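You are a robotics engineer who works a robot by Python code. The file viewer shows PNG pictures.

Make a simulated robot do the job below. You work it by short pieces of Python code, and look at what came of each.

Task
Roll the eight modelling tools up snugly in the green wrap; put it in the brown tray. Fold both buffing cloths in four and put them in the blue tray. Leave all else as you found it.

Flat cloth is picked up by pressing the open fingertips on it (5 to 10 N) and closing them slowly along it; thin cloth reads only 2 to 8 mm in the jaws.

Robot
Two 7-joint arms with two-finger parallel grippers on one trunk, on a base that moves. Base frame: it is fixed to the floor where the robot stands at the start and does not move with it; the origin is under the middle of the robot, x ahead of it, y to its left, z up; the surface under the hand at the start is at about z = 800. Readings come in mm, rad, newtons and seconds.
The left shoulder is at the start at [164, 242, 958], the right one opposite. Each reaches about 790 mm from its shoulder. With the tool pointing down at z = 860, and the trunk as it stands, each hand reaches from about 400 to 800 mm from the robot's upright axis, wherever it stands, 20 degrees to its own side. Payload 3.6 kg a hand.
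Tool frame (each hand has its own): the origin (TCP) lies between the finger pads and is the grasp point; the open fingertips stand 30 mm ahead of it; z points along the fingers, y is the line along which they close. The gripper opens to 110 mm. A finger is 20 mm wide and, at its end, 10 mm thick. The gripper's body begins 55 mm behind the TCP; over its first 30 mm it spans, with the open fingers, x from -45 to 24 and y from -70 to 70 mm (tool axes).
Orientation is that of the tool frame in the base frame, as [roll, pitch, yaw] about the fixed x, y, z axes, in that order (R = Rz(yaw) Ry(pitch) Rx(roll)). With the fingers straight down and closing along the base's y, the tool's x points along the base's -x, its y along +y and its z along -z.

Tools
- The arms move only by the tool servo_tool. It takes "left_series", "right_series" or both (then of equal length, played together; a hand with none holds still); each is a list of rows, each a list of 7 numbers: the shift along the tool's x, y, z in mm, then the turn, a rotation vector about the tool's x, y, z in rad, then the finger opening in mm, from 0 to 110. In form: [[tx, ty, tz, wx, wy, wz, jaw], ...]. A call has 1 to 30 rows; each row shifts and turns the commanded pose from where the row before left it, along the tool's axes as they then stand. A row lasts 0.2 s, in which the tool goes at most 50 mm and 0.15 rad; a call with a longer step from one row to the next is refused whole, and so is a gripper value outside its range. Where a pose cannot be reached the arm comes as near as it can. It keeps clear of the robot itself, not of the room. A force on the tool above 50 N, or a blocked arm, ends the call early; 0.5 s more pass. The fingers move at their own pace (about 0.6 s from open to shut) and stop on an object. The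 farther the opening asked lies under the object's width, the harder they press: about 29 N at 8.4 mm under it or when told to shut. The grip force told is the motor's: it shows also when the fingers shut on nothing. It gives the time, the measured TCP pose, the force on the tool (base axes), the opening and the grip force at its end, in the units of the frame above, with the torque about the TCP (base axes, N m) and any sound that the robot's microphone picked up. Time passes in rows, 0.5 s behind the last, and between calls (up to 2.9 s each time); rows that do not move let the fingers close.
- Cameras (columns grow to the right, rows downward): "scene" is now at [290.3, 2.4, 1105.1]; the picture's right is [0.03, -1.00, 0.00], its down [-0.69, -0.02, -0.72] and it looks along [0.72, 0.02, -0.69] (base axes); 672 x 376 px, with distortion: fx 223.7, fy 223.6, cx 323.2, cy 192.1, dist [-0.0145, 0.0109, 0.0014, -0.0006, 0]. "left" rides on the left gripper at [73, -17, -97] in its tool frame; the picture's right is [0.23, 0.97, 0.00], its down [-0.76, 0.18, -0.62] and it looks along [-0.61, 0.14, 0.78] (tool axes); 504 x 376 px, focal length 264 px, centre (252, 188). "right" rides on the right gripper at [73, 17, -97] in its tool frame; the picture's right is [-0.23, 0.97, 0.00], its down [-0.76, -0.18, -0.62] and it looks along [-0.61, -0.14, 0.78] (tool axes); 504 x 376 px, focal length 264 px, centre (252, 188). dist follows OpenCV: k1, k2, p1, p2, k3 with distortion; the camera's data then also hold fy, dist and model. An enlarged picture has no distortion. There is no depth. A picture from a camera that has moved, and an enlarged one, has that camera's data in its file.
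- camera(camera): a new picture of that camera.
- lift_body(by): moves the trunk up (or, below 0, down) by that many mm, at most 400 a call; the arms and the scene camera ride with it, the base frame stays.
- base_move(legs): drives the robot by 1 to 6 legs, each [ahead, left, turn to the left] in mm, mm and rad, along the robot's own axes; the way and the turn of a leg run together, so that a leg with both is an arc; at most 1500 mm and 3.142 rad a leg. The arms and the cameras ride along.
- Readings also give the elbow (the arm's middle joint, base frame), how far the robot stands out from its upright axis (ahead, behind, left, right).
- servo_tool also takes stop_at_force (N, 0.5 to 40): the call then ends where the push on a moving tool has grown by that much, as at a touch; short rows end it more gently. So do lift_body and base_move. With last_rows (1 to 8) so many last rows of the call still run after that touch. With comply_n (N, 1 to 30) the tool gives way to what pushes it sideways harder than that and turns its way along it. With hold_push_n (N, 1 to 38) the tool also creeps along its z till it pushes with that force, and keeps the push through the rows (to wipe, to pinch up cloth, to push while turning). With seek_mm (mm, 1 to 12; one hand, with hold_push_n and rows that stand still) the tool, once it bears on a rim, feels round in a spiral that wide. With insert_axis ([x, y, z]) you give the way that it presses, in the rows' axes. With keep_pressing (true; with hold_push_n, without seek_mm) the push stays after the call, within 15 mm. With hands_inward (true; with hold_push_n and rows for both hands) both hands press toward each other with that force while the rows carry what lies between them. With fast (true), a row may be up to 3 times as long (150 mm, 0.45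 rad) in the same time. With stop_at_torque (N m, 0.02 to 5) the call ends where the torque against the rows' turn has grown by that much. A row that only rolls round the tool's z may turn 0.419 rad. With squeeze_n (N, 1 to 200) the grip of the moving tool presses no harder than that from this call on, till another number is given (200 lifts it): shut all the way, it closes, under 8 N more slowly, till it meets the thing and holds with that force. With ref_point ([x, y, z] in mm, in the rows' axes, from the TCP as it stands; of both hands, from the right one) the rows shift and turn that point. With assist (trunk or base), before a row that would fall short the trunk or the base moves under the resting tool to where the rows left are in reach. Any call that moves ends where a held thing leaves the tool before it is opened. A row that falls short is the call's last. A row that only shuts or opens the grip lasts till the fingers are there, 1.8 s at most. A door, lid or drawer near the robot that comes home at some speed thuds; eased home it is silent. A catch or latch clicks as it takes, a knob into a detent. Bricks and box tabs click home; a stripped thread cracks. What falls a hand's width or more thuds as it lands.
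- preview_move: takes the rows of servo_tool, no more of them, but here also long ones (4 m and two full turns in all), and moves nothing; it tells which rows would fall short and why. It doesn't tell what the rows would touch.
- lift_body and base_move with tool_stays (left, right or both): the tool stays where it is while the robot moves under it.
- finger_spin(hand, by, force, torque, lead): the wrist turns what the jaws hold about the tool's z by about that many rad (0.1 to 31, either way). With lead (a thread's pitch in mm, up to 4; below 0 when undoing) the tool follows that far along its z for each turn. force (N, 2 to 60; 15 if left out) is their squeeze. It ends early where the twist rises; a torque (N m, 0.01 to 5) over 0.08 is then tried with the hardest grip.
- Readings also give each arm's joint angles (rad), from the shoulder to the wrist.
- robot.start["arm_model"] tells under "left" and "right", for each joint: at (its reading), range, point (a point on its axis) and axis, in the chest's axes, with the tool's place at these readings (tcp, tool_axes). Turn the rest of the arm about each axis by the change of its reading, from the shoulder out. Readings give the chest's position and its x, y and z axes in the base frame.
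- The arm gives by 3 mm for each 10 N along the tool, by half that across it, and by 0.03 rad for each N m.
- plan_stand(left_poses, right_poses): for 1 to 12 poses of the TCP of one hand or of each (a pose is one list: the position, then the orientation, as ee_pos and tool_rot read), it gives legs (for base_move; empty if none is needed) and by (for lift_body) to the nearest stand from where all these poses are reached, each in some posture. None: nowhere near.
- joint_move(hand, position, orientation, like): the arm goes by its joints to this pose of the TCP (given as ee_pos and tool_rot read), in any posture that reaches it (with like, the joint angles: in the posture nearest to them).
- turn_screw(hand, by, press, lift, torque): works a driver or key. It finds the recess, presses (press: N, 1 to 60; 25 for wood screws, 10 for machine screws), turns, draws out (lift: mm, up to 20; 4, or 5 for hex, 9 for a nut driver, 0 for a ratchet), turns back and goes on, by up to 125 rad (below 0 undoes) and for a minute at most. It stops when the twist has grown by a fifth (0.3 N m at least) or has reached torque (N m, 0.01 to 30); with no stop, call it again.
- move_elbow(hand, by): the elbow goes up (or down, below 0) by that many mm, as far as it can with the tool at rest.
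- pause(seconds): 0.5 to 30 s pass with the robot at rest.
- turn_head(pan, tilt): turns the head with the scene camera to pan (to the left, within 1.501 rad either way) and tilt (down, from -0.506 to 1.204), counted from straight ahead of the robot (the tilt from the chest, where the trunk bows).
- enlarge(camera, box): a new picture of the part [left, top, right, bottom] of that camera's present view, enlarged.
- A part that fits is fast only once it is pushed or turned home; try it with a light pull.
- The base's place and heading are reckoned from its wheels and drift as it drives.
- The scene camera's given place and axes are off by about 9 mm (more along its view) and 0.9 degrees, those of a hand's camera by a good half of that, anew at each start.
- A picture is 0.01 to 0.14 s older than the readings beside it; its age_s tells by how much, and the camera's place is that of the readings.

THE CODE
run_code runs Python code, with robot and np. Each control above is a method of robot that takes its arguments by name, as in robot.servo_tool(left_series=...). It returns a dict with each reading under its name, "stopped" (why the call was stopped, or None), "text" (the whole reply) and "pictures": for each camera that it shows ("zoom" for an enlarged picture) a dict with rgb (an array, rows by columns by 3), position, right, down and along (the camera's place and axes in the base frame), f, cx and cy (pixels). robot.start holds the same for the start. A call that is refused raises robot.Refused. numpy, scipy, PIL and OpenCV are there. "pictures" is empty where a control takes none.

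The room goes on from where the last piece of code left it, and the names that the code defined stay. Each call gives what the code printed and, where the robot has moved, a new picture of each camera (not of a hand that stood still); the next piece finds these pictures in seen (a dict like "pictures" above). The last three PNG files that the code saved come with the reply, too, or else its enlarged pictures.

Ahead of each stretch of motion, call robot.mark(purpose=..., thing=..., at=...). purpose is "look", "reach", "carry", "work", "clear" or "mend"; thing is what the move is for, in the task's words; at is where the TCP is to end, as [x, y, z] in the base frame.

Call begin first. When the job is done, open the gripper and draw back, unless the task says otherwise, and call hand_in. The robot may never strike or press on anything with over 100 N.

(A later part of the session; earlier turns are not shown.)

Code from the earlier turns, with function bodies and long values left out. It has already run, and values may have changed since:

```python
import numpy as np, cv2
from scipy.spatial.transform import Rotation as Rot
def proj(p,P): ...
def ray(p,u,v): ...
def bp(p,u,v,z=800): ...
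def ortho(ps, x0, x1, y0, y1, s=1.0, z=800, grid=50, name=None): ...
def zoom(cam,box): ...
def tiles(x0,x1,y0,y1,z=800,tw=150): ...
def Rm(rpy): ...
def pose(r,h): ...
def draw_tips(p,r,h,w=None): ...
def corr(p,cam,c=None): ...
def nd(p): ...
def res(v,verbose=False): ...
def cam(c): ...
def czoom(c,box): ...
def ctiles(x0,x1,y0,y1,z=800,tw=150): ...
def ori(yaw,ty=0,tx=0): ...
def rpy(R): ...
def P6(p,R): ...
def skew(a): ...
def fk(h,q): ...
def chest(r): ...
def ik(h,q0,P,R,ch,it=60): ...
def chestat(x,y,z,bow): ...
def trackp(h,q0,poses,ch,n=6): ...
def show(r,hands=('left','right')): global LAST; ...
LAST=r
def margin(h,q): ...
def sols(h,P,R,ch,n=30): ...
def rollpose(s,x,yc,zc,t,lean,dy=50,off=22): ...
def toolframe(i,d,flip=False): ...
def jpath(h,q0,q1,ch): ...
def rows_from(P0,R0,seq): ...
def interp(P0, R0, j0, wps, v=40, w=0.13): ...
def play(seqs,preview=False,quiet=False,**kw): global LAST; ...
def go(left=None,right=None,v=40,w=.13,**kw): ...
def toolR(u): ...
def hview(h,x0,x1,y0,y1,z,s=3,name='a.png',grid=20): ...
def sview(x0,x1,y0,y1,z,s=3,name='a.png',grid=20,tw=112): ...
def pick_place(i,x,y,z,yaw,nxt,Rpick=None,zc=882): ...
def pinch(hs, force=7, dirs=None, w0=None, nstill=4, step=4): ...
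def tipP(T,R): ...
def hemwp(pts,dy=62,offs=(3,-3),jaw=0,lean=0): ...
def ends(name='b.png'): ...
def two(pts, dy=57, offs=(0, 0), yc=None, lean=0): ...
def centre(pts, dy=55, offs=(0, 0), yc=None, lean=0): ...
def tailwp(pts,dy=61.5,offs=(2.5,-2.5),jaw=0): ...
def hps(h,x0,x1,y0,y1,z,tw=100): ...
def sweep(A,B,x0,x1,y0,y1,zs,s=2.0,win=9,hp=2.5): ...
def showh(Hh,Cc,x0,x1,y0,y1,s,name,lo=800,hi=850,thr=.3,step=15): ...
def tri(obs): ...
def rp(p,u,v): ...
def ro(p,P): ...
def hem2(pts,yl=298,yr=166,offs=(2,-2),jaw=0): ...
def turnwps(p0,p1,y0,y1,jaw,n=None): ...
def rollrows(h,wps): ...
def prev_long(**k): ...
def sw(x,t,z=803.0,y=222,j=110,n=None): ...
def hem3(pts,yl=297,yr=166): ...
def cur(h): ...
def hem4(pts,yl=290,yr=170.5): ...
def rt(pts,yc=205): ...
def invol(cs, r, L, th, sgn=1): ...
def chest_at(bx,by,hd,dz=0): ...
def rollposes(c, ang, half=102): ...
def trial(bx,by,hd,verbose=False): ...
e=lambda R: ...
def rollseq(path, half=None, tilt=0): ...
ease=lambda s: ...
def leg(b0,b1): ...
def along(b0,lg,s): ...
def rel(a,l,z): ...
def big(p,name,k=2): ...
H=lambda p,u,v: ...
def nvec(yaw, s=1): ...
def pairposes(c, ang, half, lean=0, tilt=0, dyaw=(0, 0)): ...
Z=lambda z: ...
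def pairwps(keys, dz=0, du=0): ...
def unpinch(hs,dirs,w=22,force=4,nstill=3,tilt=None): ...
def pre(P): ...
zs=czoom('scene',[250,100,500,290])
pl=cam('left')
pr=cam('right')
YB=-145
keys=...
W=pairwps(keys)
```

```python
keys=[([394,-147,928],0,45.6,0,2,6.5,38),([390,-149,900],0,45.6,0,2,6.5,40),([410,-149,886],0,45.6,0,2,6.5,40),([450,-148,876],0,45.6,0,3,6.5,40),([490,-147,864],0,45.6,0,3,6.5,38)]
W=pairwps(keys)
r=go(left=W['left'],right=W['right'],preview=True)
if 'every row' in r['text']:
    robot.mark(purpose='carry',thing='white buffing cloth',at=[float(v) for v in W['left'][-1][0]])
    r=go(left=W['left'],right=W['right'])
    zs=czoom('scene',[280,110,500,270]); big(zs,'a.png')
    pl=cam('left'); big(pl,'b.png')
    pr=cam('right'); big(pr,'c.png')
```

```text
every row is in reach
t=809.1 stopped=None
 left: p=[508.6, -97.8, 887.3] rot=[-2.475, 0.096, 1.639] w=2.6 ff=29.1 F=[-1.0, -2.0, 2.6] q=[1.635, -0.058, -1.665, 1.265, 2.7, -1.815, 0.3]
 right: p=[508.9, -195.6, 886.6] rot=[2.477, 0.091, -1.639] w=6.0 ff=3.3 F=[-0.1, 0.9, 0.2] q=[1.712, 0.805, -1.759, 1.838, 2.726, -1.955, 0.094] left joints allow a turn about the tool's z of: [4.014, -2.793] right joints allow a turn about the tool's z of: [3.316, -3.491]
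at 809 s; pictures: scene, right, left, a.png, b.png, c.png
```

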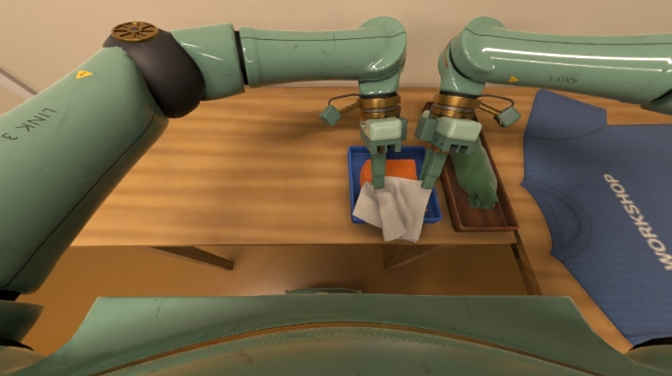

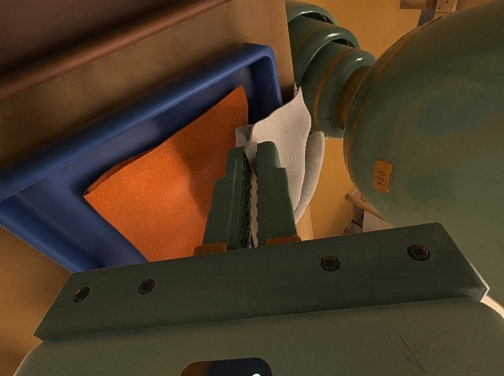

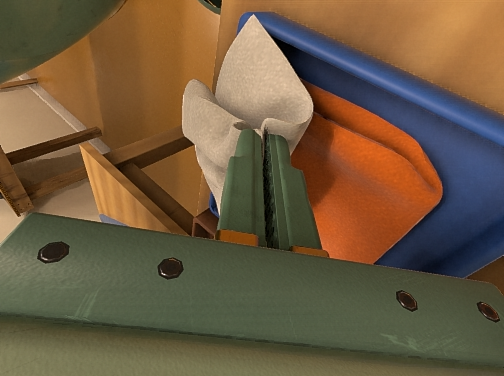

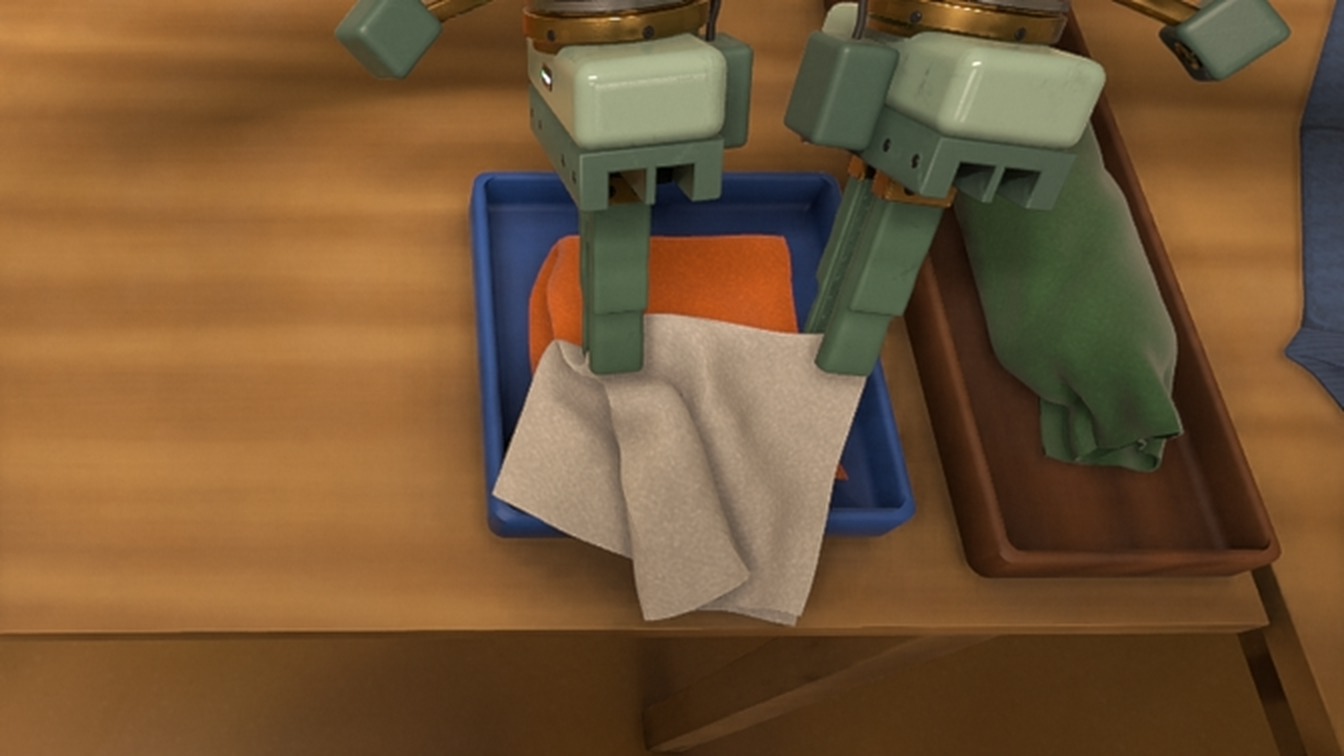

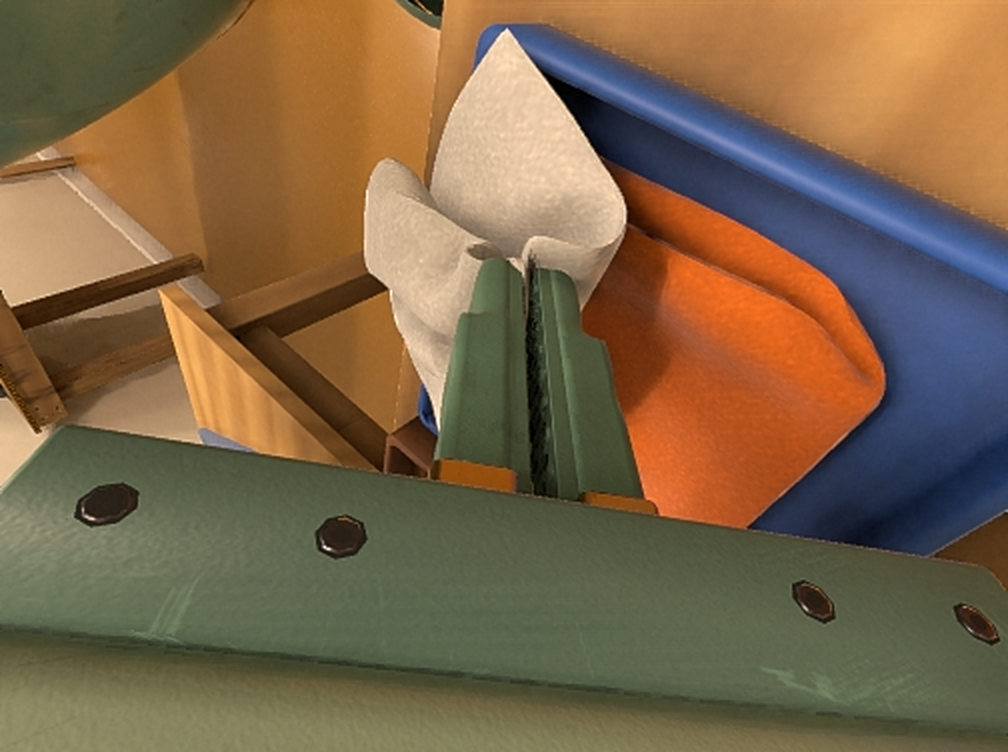

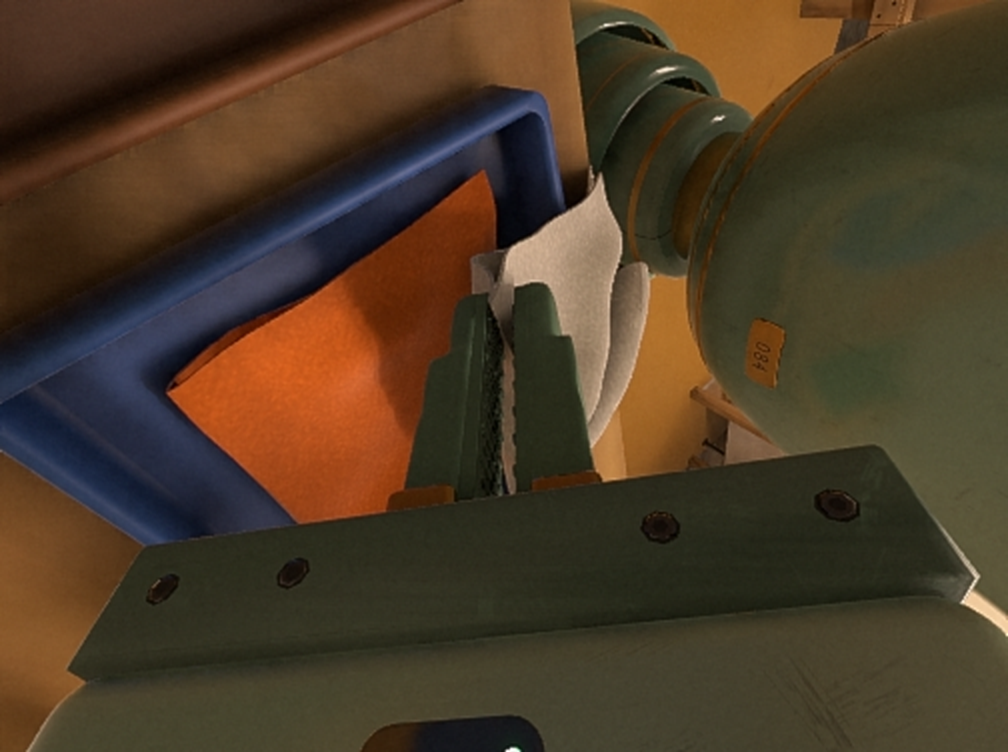

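```python
keys=[([535,-146,843],0,45.6,0,3,6.5,34),([561,-145,829],0,45.6,0,2,6.5,31),([567,-145,823],0,45.6,0,2,6.5,30)]
W=pairwps(keys)
r=go(left=W['left'],right=W['right'],preview=True)
if 'every row' in r['text']:
    robot.mark(purpose='carry',thing='white buffing cloth',at=[float(v) for v in W['left'][-1][0]])
    r=go(left=W['left'],right=W['right'])
    zs=czoom('scene',[320,130,470,240]); big(zs,'a.png')
    pl=cam('left'); big(pl,'b.png')
    pr=cam('right'); big(pr,'c.png')
```

```text
every row is in reach
t=810.8 stopped=None
 left: p=[581.1, -96.8, 850.1] rot=[-2.605, 0.101, 1.625] w=2.6 ff=29.3 F=[-1.8, -3.0, 4.7] q=[1.56, -0.161, -1.604, 0.913, 2.553, -1.943, 0.145]
 right: p=[582.1, -193.7, 848.3] rot=[2.614, 0.099, -1.627] w=6.0 ff=4.3 F=[-0.8, 1.6, 0.9] q=[1.632, 0.688, -1.703, 1.567, 2.562, -1.939, -0.059] left joints allow a turn about the tool's z of: [3.665, -2.967] right joints allow a turn about the tool's z of: [3.491, -3.665]
at 811 s; pictures: scene, right, left, a.png, b.png, c.png
```

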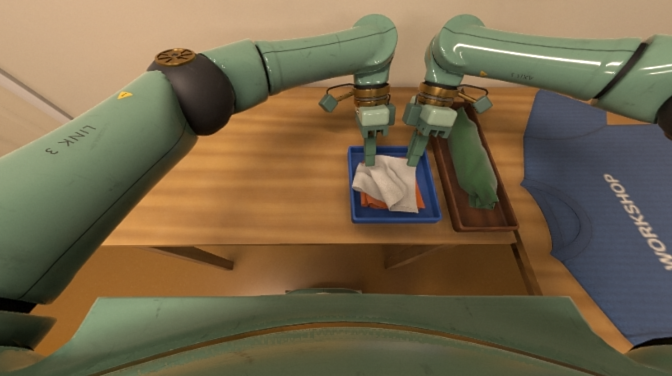

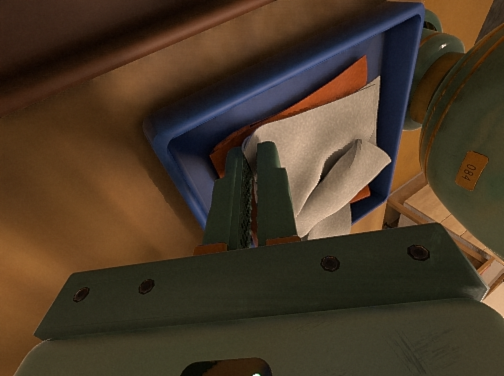

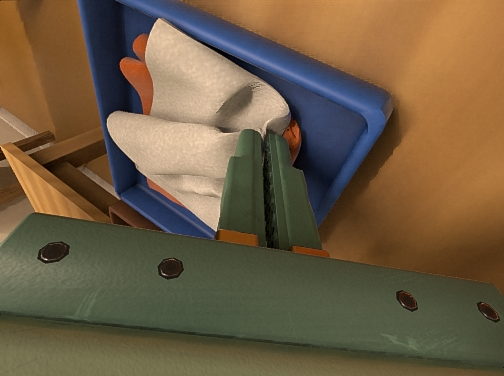

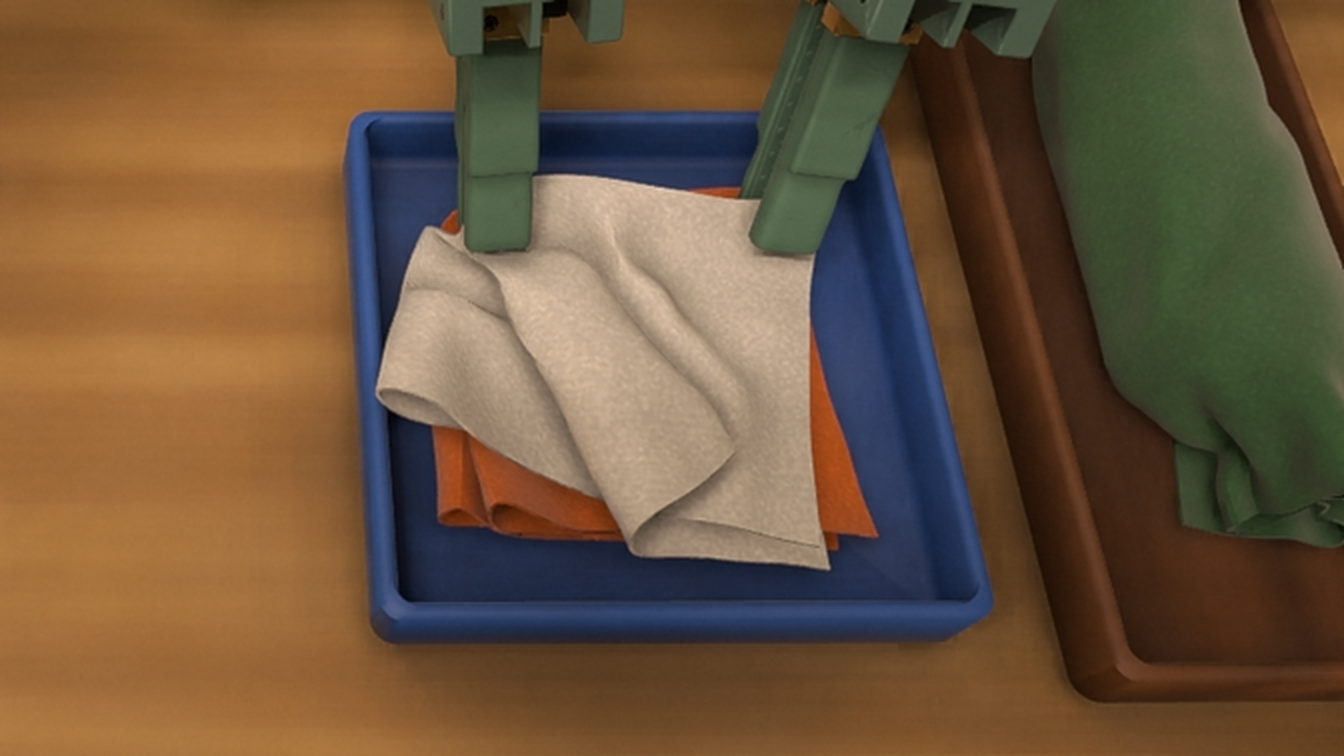

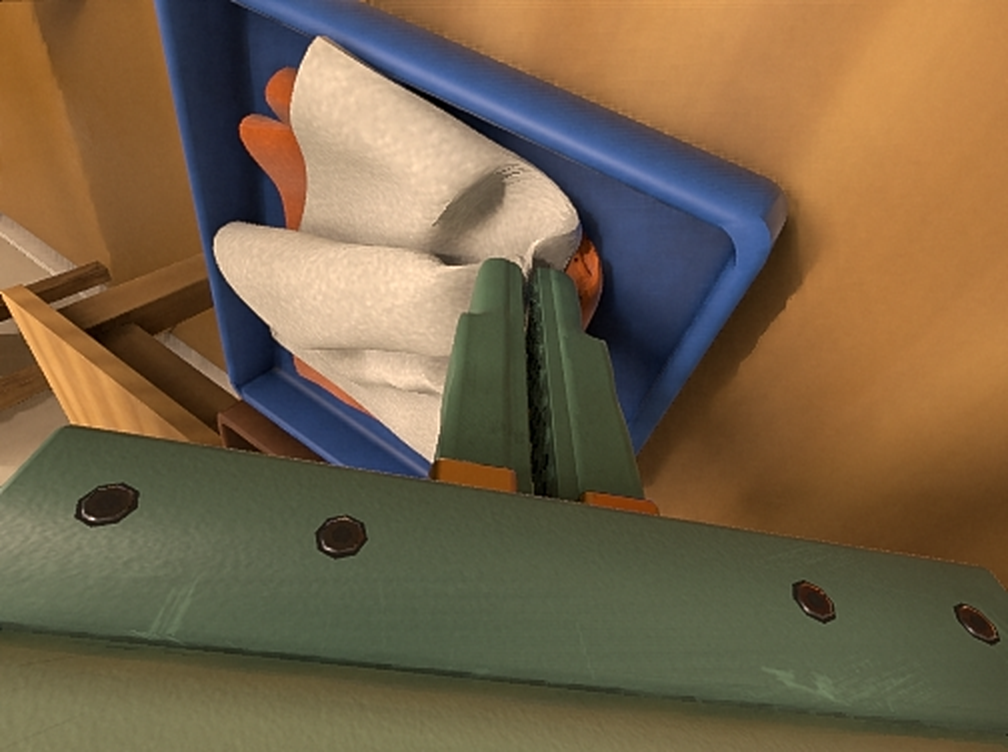

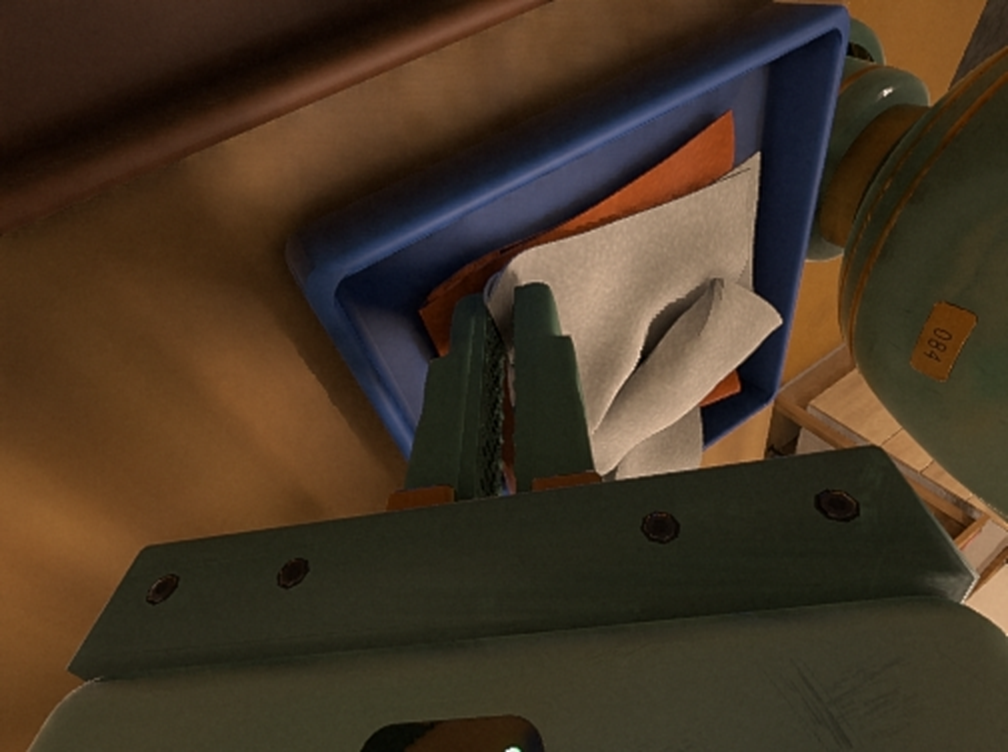

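```python
h='left'
P,R=cur(h); n_=R[:,1]*np.sign(R[0,1])
wps=[(P-8*n_+[0,0,.5],R,20,2),(P-8*n_+[0,0,.5],R,20,1),(P-8*n_-24*R[:,2],R,20,2),(P-8*n_-24*R[:,2]+[-20,15,25],R,20,2)]
r=go(left=wps,preview=True)
if 'every row' in r['text']:
    robot.mark(purpose='clear',thing='white buffing cloth',at=[float(v) for v in wps[-1][0]])
    r=go(left=wps)
    zs=czoom('scene',[320,130,470,240]); big(zs,'a.png')
    pl=cam('left'); big(pl,'b.png')
    pr=cam('right'); big(pr,'c.png')
```

```text
every row is in reach
t=812.7 stopped=None
 left: p=[566.2, -79.1, 899.0] rot=[-2.618, 0.1, 1.625] w=19.6 ff=0.0 F=[-0.8, -1.4, 2.1] q=[1.653, -0.04, -1.583, 1.168, 2.615, -1.943, 0.288] left joints allow a turn about the tool's z of: [3.84, -2.967]
at 813 s; pictures: scene, left, a.png, b.png, c.png
```

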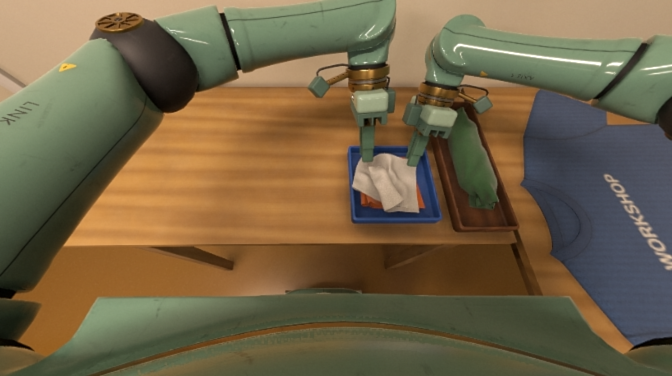

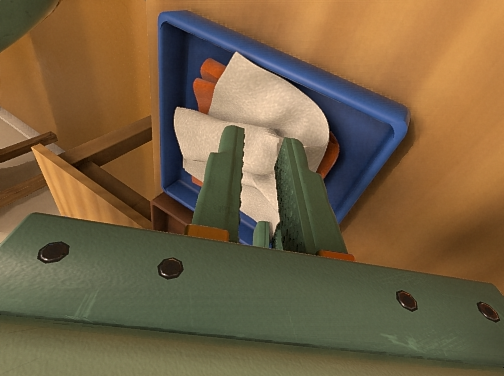

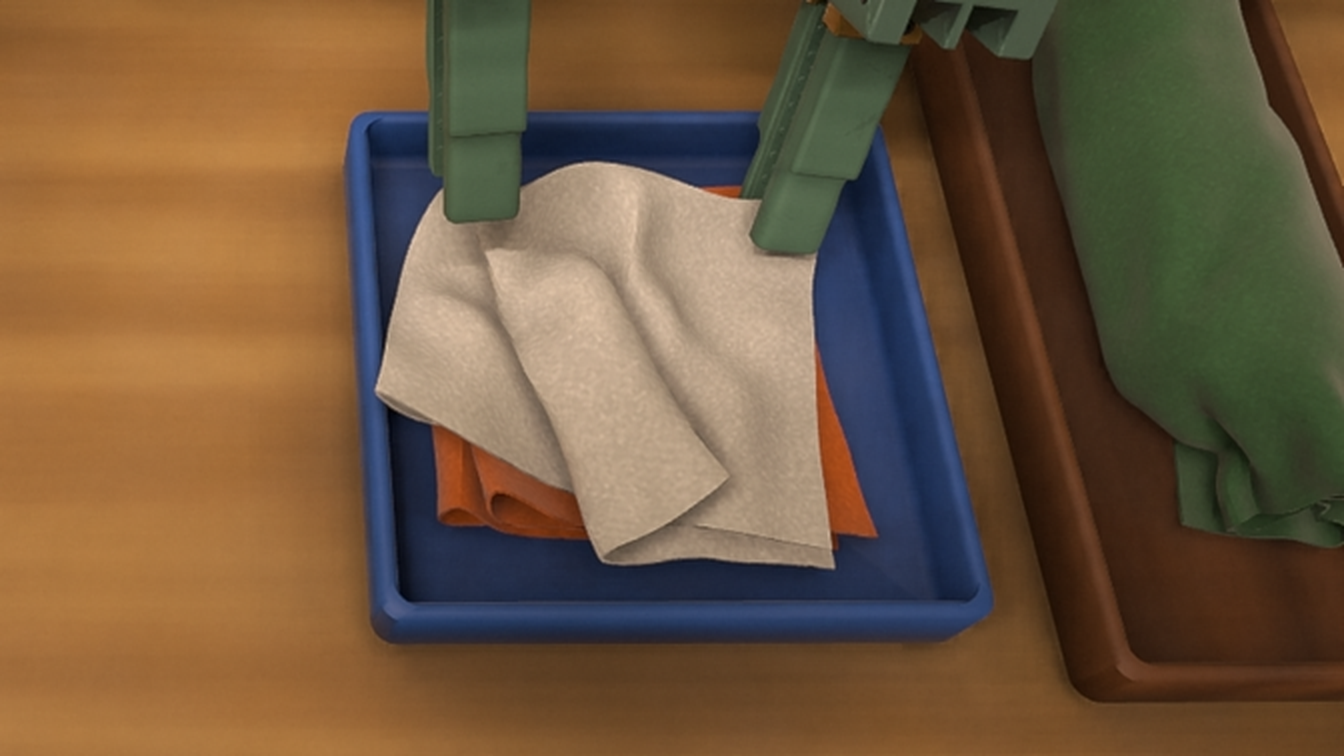

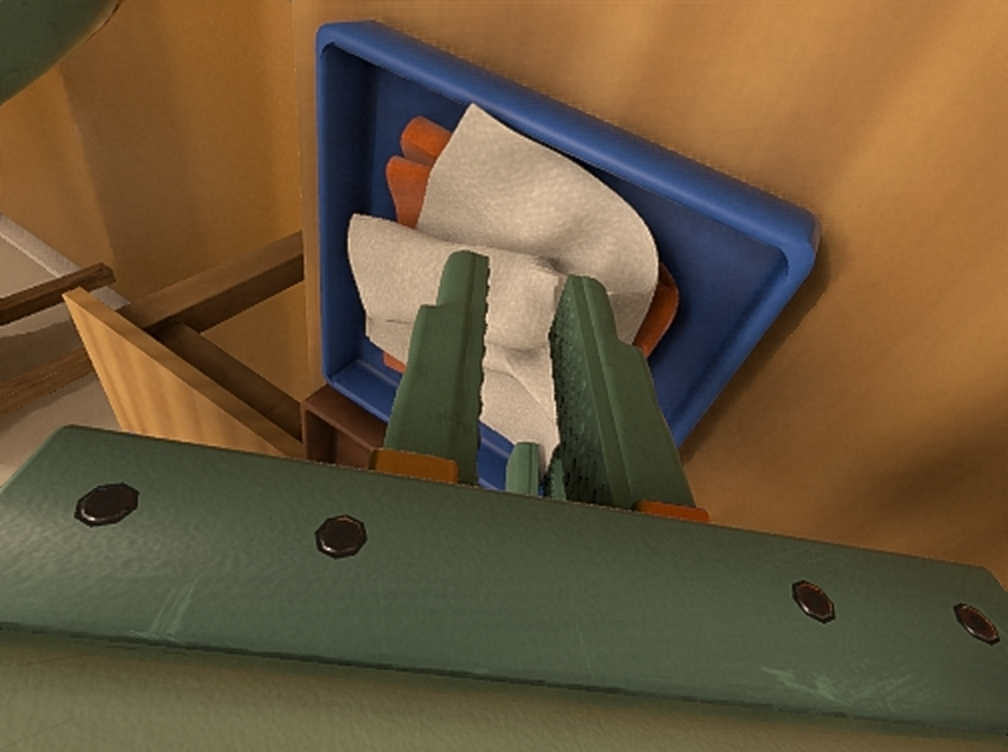

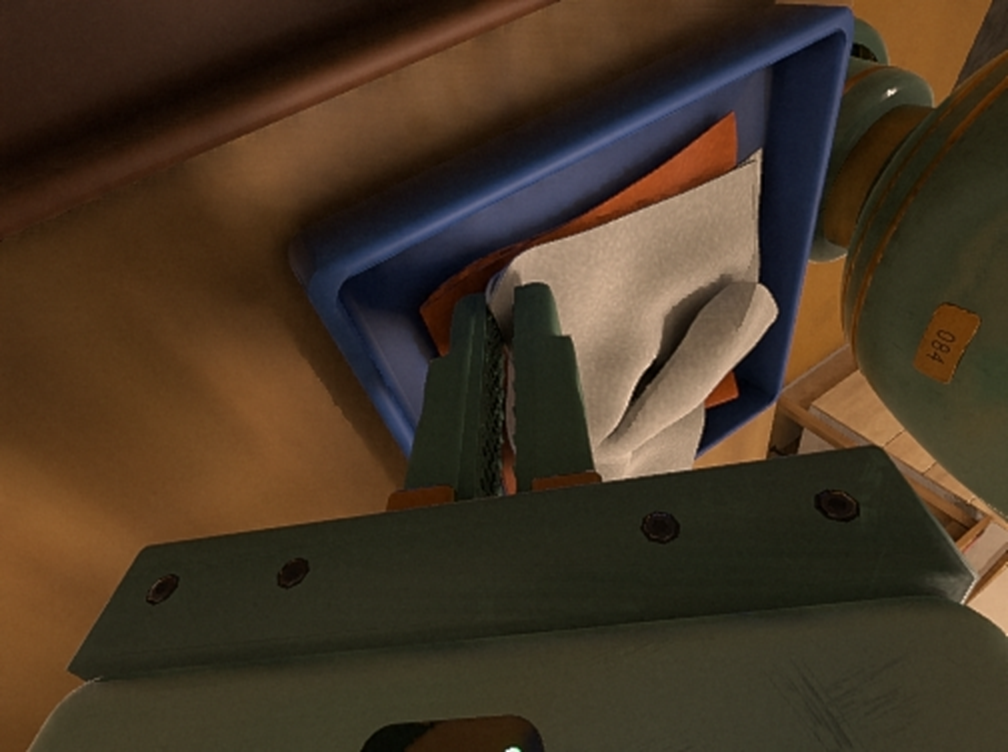

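```python
zs=czoom('scene',[345,145,440,220]); big(zs,'a.png')
zl=czoom('left',[165,45,345,230]); big(zl,'b.png')
zr=czoom('right',[270,90,410,245]); big(zr,'c.png')
print(zs['rgb'].shape,zl['rgb'].shape,zr['rgb'].shape)
```

```text
(378, 672, 3) (376, 504, 3) (376, 504, 3)
at 813 s; pictures: a.png, b.png, c.png
```

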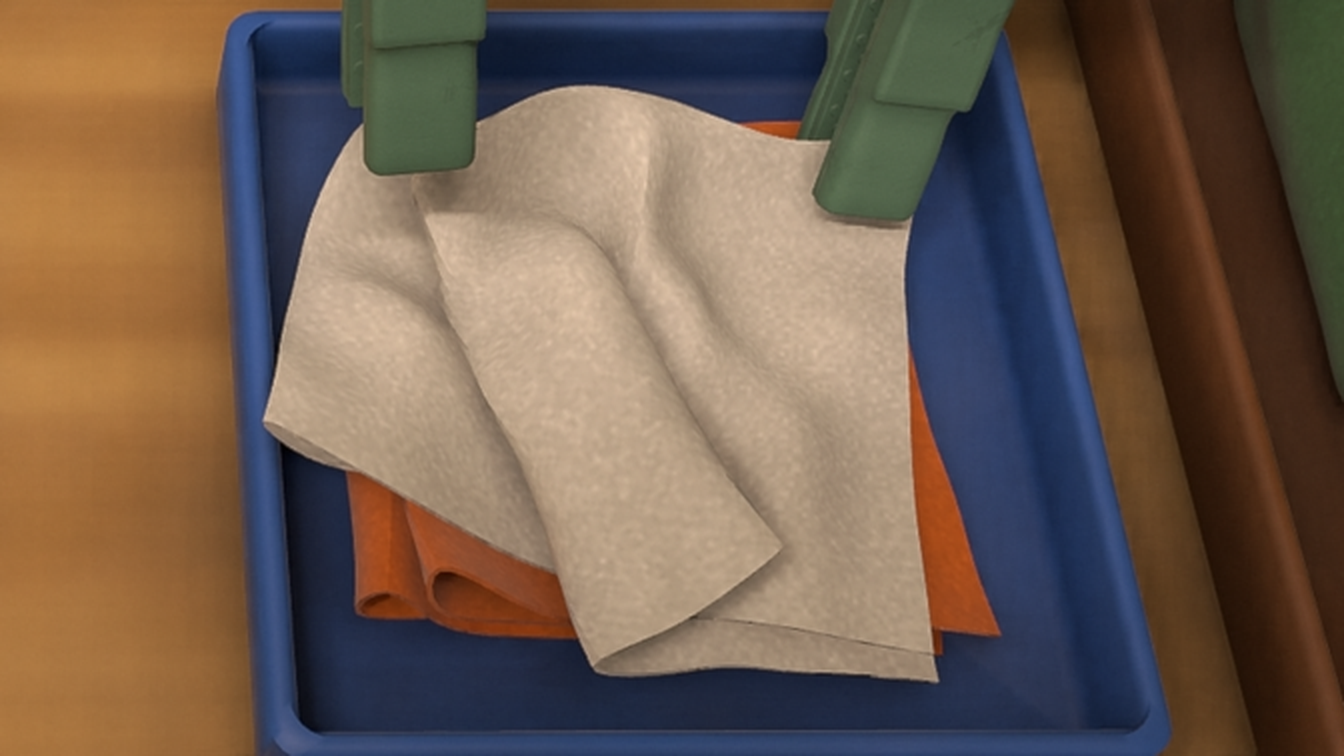

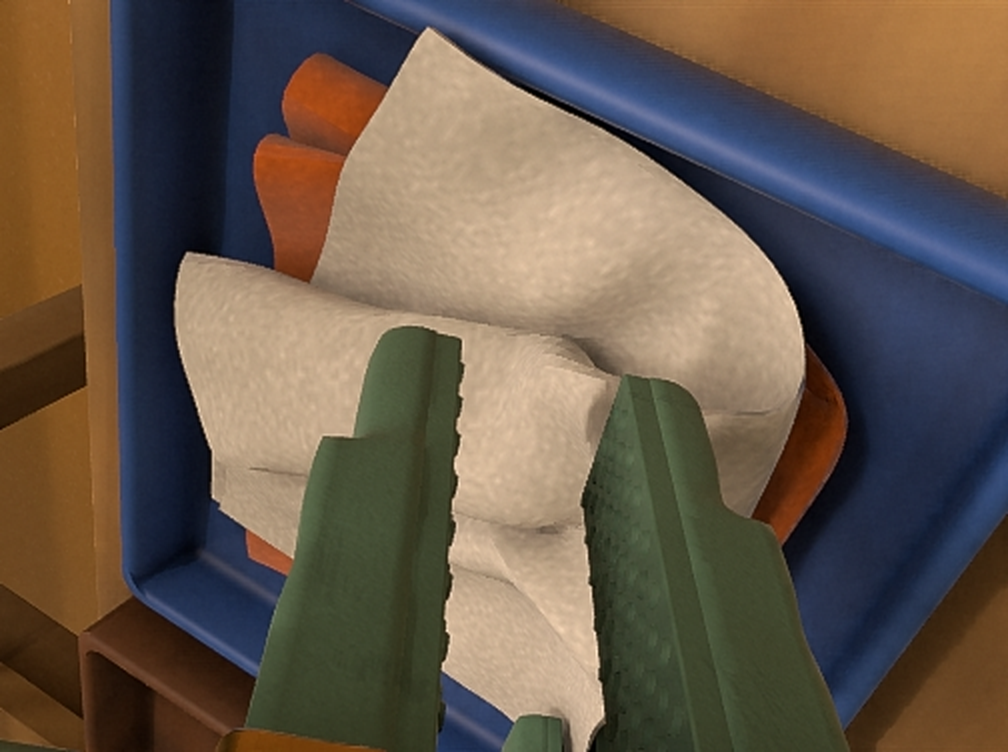

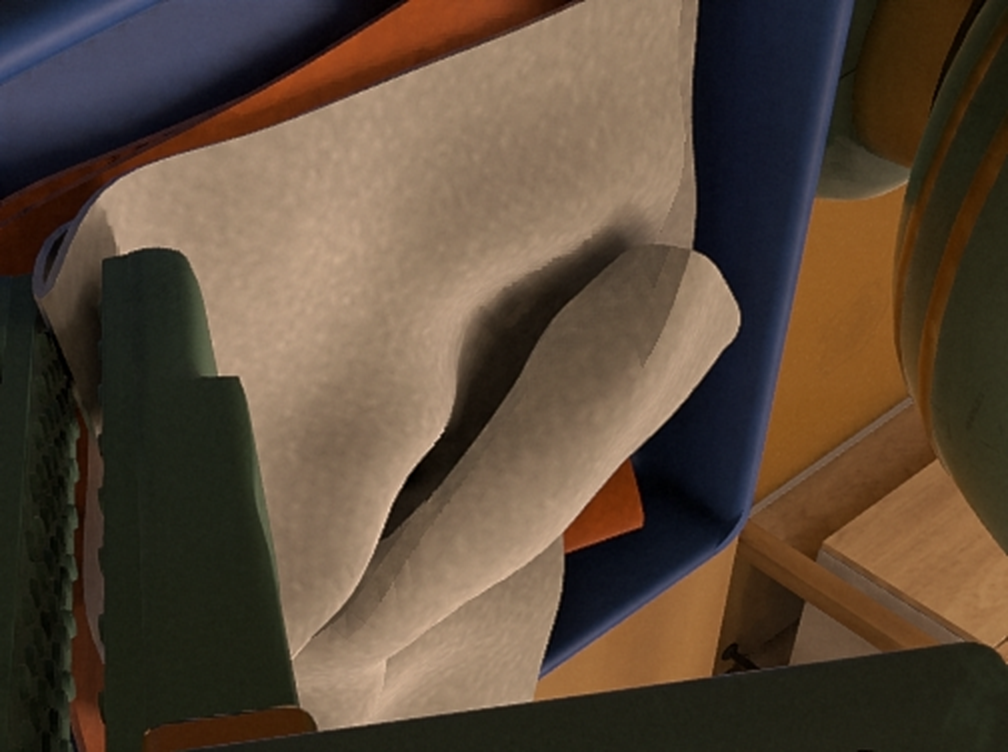

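```python
print('lower spine corner',tri([H(zs,264,422),H(zl,428,27)]))
print('crease near end',tri([H(zs,592,665),H(zl,188,253)]))
print('top open corner',tri([H(zs,938,682),H(zl,218,503)]))
print('pinch mark',tri([H(zs,420,208),H(zl,606,378)]))
for a in [(660,243),(625,250),(700,253),(640,245)]:
    print('flap corner',a,tri([H(zs,781,548),H(zr,*a)]))
print('flap corner L',tri([H(zs,781,548),H(zl,212,452)]))
print('orange lower spine corner',tri([H(zs,358,610),H(zl,315,54)]))
print('orange upper spine corner',tri([H(zs,425,585),H(zl,262,138)]))
def dense(pa,pb,x0,x1,y0,y1,zs_,s=2,win=9):
    xs=np.arange(x1,x0,-1/s); ys=np.arange(y1,y0,-1/s)
    X,Y=np.meshgrid(xs,ys,indexing='ij'); out=[]
    import cv2
    def samp(p,z):
        D=np.stack([X,Y,np.full_like(X,z)],-1)-np.array(p['position'])
        d=D@np.array(p['along']); u=p['cx']+p['f']*(D@np.array(p['right']))/d; v=p['cy']+p['f']*(D@np.array(p['down']))/d
        return cv2.remap(p['rgb'],u.astype(np.float32),v.astype(np.float32),cv2.INTER_CUBIC)
    return samp
sview(425,625,-245,-45,822,s=4,name='a.png',grid=20)
```

```text
lower spine corner (array([503.6, -56. , 834.2]), [1.0, 1.0])
crease near end (array([ 453.3, -119.7,  827.5]), [0.9, 0.9])
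top open corner (array([ 455. , -194.7,  815.1]), [1.5, 1.5])
pinch mark (array([550.2, -90. , 842.4]), [0.7, 0.7])
flap corner (660, 243) (array([ 477.3, -159.1,  830.4]), [0.2, 0.2])
flap corner (625, 250) (array([ 479.8, -159.3,  827.1]), [1.7, 1.7])
flap corner (700, 253) (array([ 474.9, -157.6,  835.2]), [0.4, 0.4])
flap corner (640, 245) (array([ 478.7, -159.4,  828.3]), [0.9, 0.9])
flap corner L (array([ 472.8, -154.9,  840.2]), [0.4, 0.4])
orange lower spine corner (array([469.8, -76.2, 814.4]), [0.9, 0.9])
orange upper spine corner (array([470.1, -87.9, 828.2]), [1.3, 1.3])
at 813 s; pictures: a.png
```

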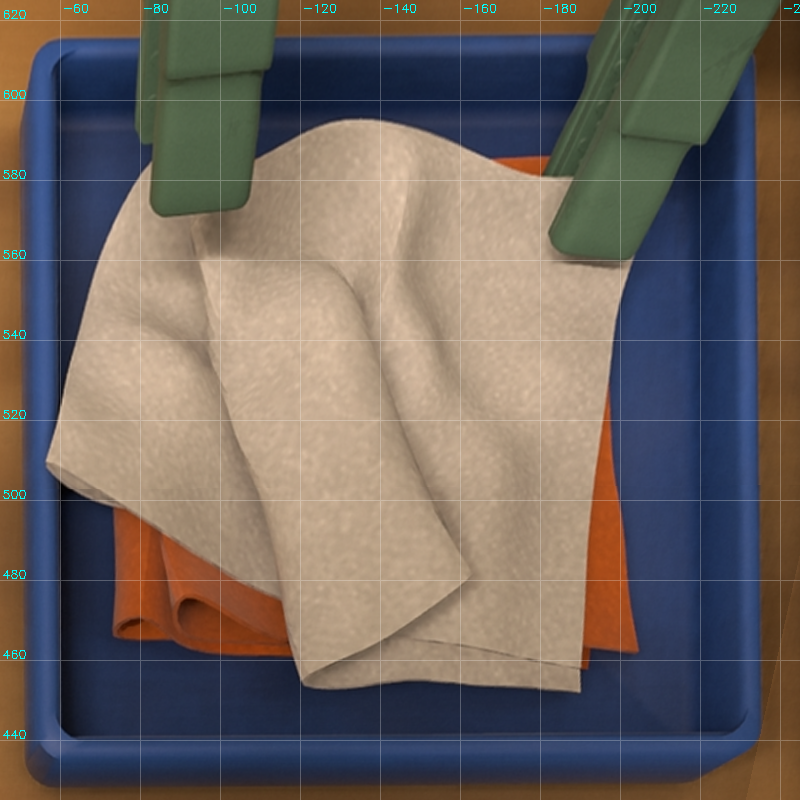

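```python
for h in ('left','right'):
    print(h,[j['range'] for j in robot.start['arm_model'][h]['joints']] if 'joints' in robot.start['arm_model'][h] else robot.start['arm_model'][h])
print(LAST['text'])
def Rs(tilt,yaw=0,pitch=0):
    s,c=np.sin(np.radians(tilt)),np.cos(np.radians(tilt))
    R=np.array([[-1,0,0],[0,c,s],[0,s,-c]],float).T
    return Rot.from_euler('z',yaw,degrees=True).as_matrix()@Rot.from_euler('y',pitch,degrees=True).as_matrix()@R
for t in (15,25,35):
    for yaw in (0,-20):
        R=Rs(t,yaw); P=tipP(np.array([485,-152,850.]),R)
        print(t,yaw,end=': '); go(left=[(P,R,40)],preview=True)
```

```text
left {'at': [0.82013, 2.41606, -0.37263, 2.23472, 2.73109, -1.48632, 0.63216], 'range': [[-1.15192, 2.96706], [-0.40143, 2.56563], [-2.56563, 2.56563], [0.03491, 2.51327], [-2.86234, 2.86234], [-2.86234, 2.86234], [-3.00197, 3.00197]], 'point': [[19.2, 173.7, 0.1], [19.2, 241.7, 0.1], [-32.0, 303.8, 47.8], [-127.9, 456.6, 174.3], [-35.9, 458.9, 203.8], [155.4, 420.8, 222.0], [177.7, 420.6, 171.7]], 'axis': [[0.0, -1.0, 0.0], [0.6816, 0.0, 0.7317], [0.5474, -0.6635, -0.51], [0.204, 0.6968, -0.6876], [-0.9765, 0.1943, -0.0928], [-0.6742, -0.6947, 0.2507], [-0.4069, 0.0046, 0.9135]], 'slides': [False, False, False, False, False, False, False], 'tcp': [232.7, 420.0, 48.4], 'tool_axes': [[-0.9135, 0.0032, -0.4069], [0.0048, 1.0, -0.0029], [0.4069, -0.0046, -0.9135]]}
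right {'at': [2.4569, 0.89466, -1.61635, 1.36607, -2.34939, 2.53108, 2.64156], 'range': [[-1.15192, 2.96706], [-0.40143, 2.56563], [-2.56563, 2.56563], [0.03491, 2.51327], [-2.86234, 2.86234], [-2.86234, 2.86234], [-3.00197, 3.00197]], 'point': [[19.2, -173.7, 0.1], [19.2, -241.7, 0.1], [56.3, -314.7, 45.5], [158.0, -466.8, 168.2], [221.2, -451.0, 239.6], [338.2, -362.2, 369.2], [360.4, -362.3, 318.9]], 'axis': [[0.0, -1.0, 0.0], [0.775, 0.0, -0.6319], [0.3955, -0.7799, 0.485], [-0.7518, 0.0285, 0.6588], [0.5971, 0.4535, 0.6617], [0.5832, 0.7587, -0.2903], [0.4048, -0.0018, -0.9144]], 'slides': [False, False, False, False, False, False, False], 'tcp': [415.1, -362.5, 195.4], 'tool_axes': [[-0.9144, 0.0007, -0.4048], [0.0014, 1.0, -0.0014], [0.4048, -0.0018, -0.9144]]}
time: 812.7
left_ee_pos: [566.2, -79.1, 899.0]
left_tool_rot: [-2.618, 0.1, 1.625]
left_wrist_force: [-0.8, -1.4, 2.1]
left_ft_torque: [0.19, -0.23, -0.07]
left_width: 19.6
left_finger_force: 0.0
left_joint angles: [1.653, -0.04, -1.583, 1.168, 2.615, -1.943, 0.288]
left_elbow: [531.0, 201.0, 1083.0]
right_ee_pos: [582.1, -194.2, 848.1]
right_tool_rot: [2.616, 0.098, -1.627]
right_wrist_force: [-0.8, 0.8, 1.1]
right_ft_torque: [-0.1, -0.11, 0.04]
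right_width: 6.0
right_finger_force: 4.4
right_joint angles: [1.632, 0.689, -1.703, 1.569, 2.56, -1.941, -0.058]
right_elbow: [479.9, -417.1, 1079.9]
left joints allow a turn about the tool's z of: [3.84, -2.967]
trunk travel left (down, up): [-239.0, 524.0]
robot x, y, heading: [125.7, 3.9, -0.003]
stands out: [600.0, 320.0, 300.0, 490.0]
chest position: [204.4, 0.2, 1126.1]
chest axes: [[0.9782, 0.0009, -0.2078], [-0.0008, 1.0, 0.0001], [0.2078, 0.0001, 0.9782]]
head pan, tilt: [0.0, 1.15]
15 0: left hand would fall short: row 14 (row 14: joint 2 at its end (1 is at the shoulder); short by 6.0 mm and 0.087 rad; no clear posture reaches the last pose from here; it does with the base -71.0 mm ahead and -71.0 to the left; it does with the tool turned by [-0.262, 0.0, 0.0] rad about the base axes; with assist the robot looks for a place from which the rows are in reach)
15 -20: left hand would fall short: row 11 (row 11: joint 2 at its end (1 is at the shoulder); short by 5.0 mm and 0.052 rad; no clear posture reaches the last pose from here; it does with the base -71.0 mm ahead and -71.0 to the left; it does with the tool turned by [-0.244, 0.087, 0.0] rad about the base axes; with assist the robot looks for a place from which the rows are in reach)
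25 0: left hand would fall short: row 12, 13, 14 (row 12: joint 2 at its end (1 is at the shoulder); short by 8.0 mm and 0.105 rad; no clear posture reaches the last pose from here; it does with the base -71.0 mm ahead and -71.0 to the left; it does with the tool turned by [-0.262, 0.0, 0.0] rad about the base axes; with assist the robot looks for a place from which the rows are in reach)
25 -20: left hand would fall short: row 11, 12 (row 11: joint 2 at its end (1 is at the shoulder); short by 10.0 mm and 0.105 rad; no clear posture reaches the last pose from here; it does with the base -71.0 mm ahead and -71.0 to the left; it does with the tool turned by [-0.244, 0.087, 0.0] rad about the base axes; with assist the robot looks for a place from which the rows are in reach)
35 0: left hand would fall short: row 11, 12, 13, 14, 15 (row 11: joint 2 at its end (1 is at the shoulder); short by 7.0 mm and 0.087 rad; no clear posture reaches the last pose from here; it does with the base 0.0 mm ahead and -100.0 to the left; it does with the tool turned by [-0.524, 0.0, 0.0] rad about the base axes; with assist the robot looks for a place from which the rows are in reach)
35 -20: left hand would fall short: row 10, 11, 12, 13 (row 10: joint 2 at its end (1 is at the shoulder); short by 8.0 mm and 0.087 rad; no clear posture reaches the last pose from here; it does with the base 0.0 mm ahead and -100.0 to the left; it does with the tool turned by [-0.489, 0.175, 0.0] rad about the base axes; with assist the robot looks for a place from which the rows are in reach)
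at 813 s; pictures: scene
```

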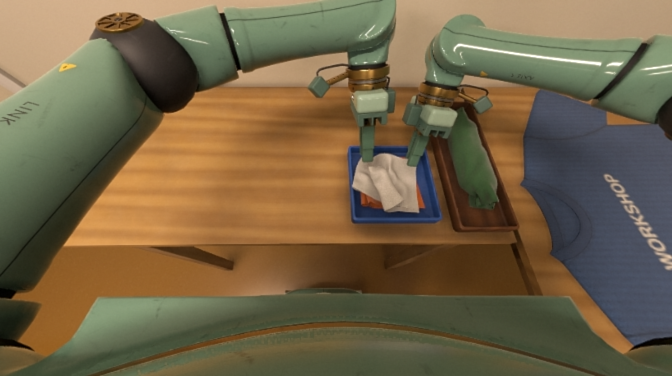

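```python
def silh(pa,ptsA,pb,ptsB):
    # match two polylines (2x px) by nearest rays
    B=np.array(ptsB,float); Bs=np.concatenate([np.linspace(B[i],B[i+1],40) for i in range(len(B)-1)])
    for a in ptsA:
        res=[(tri([H(pa,*a),H(pb,*b)]),b) for b in Bs]
        (P,e),b=min(res,key=lambda x:x[0][1][0]); print(a,np.round(b),P,e)
silh(zs,[(264,422),(275,372),(285,325),(297,270),(312,215),(335,165)],zl,[(428,27),(470,62),(510,88),(600,128),(690,185),(760,245),(795,300),(805,350)])
print('hem'); silh(zs,[(310,442),(350,468),(420,508),(490,545)],zl,[(428,27),(395,80),(360,135),(340,180),(327,235),(310,280)])
R=Rs(-55,-12); print(R)
T=np.array([520,-34,850.])
P0,R0=cur('left')
Rm=R0@Rot.from_rotvec(.55*Rot.from_matrix(R0.T@R).as_rotvec()).as_matrix()
wps=[(tipP([530,-45,880],Rm),Rm,24),(tipP(T,R),R,26)]
r=go(left=wps+[(tipP([514,-70,838],R),R,0),(tipP([470,-92,838],Rs(-40,3)),Rs(-40,3),0)],preview=True)
```

```text
(264, 422) [428.  27.] [503.6 -56.  834.2] [1.0, 1.0]
(275, 372) [464.  57.] [512.7 -57.2 838.3] [0.0, 0.0]
(285, 325) [568. 114.] [527.7 -61.1 831. ] [0.0, 0.0]
(297, 270) [681. 179.] [545.4 -65.6 823.5] [0.0, 0.0]
(312, 215) [760. 245.] [560.3 -70.1 821.9] [0.0, 0.0]
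(335, 165) [798. 313.] [570.6 -75.1 826.3] [0.0, 0.0]
hem
(310, 442) [404.  65.] [499.6 -64.5 832.4] [0.0, 0.0]
(350, 468) [381. 103.] [494.8 -72.8 829.9] [0.1, 0.1]
(420, 508) [347. 165.] [487.5 -87.4 826.3] [0.0, 0.0]
(490, 545) [331. 219.] [ 481.8 -102.5  820.4] [0.1, 0.1]
[[-0.978  0.119 -0.17 ]
 [ 0.208  0.561 -0.801]
 [ 0.    -0.819 -0.574]]
Traceback (most recent call last):
  File "code268", line 15, in <module>
    r=go(left=wps+[(tipP([514,-70,838],R),R,0),(tipP([470,-92,838],Rs(-40,3)),Rs(-40,3),0)],preview=True)
  File "code15", line 34, in go
    seqs={h:interp(*pose(LAST,h),JAW[h],wp,v,w) for h,wp in(('left',left),('right',right)) if wp}
                    ~~~~^^^^^^^^
  File "code4", line 4, in pose
    def pose(r,h): return np.array(r[h+'_ee_pos'],float),Rm(r[h+'_tool_rot'])
                                                         ~~^^^^^^^^^^^^^^^^^^
TypeError: 'numpy.ndarray' object is not callable
at 813 s; pictures: none, as the robot has not moved
```

```python
Rmid_=Rm.copy()
def Rm(rpy): return Rot.from_euler('xyz',rpy).as_matrix()
print(cur('left'))
R=Rs(-55,-12)
T=np.array([519,-36,849.])
wps=[(tipP([530,-45,880],Rmid_),Rmid_,24),(tipP(T,R),R,26)]
r=go(left=wps+[(tipP([512,-70,838],R),R,0),(tipP([470,-92,838],Rs(-40,3)),Rs(-40,3),0)],preview=True)
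if 'every row' in r['text']:
    robot.mark(purpose='mend',thing='white buffing cloth, lower corner',at=[float(v) for v in wps[-1][0]])
    r=go(left=wps)
    zs=czoom('scene',[320,140,440,225]); big(zs,'a.png')
    pl=cam('left'); big(pl,'b.png')
    zl=czoom('left',[190,60,370,200]); big(zl,'c.png')
```

```text
(array([566.2, -79.1, 899. ]), array([[-0.054,  0.867, -0.495],
       [ 0.994, -0.003, -0.113],
       [-0.1  , -0.497, -0.862]]))
every row is in reach
t=815.2 stopped=None
 left: p=[524.4, -11.0, 866.3] rot=[-2.182, -0.005, 2.932] w=25.6 ff=0.0 F=[-0.9, -1.7, -0.1] q=[1.363, 0.667, -1.566, 1.983, 1.986, -0.768, 0.993] left joints allow a turn about the tool's z of: [4.189, -2.793]
at 815 s; pictures: scene, left, a.png, b.png, c.png
```

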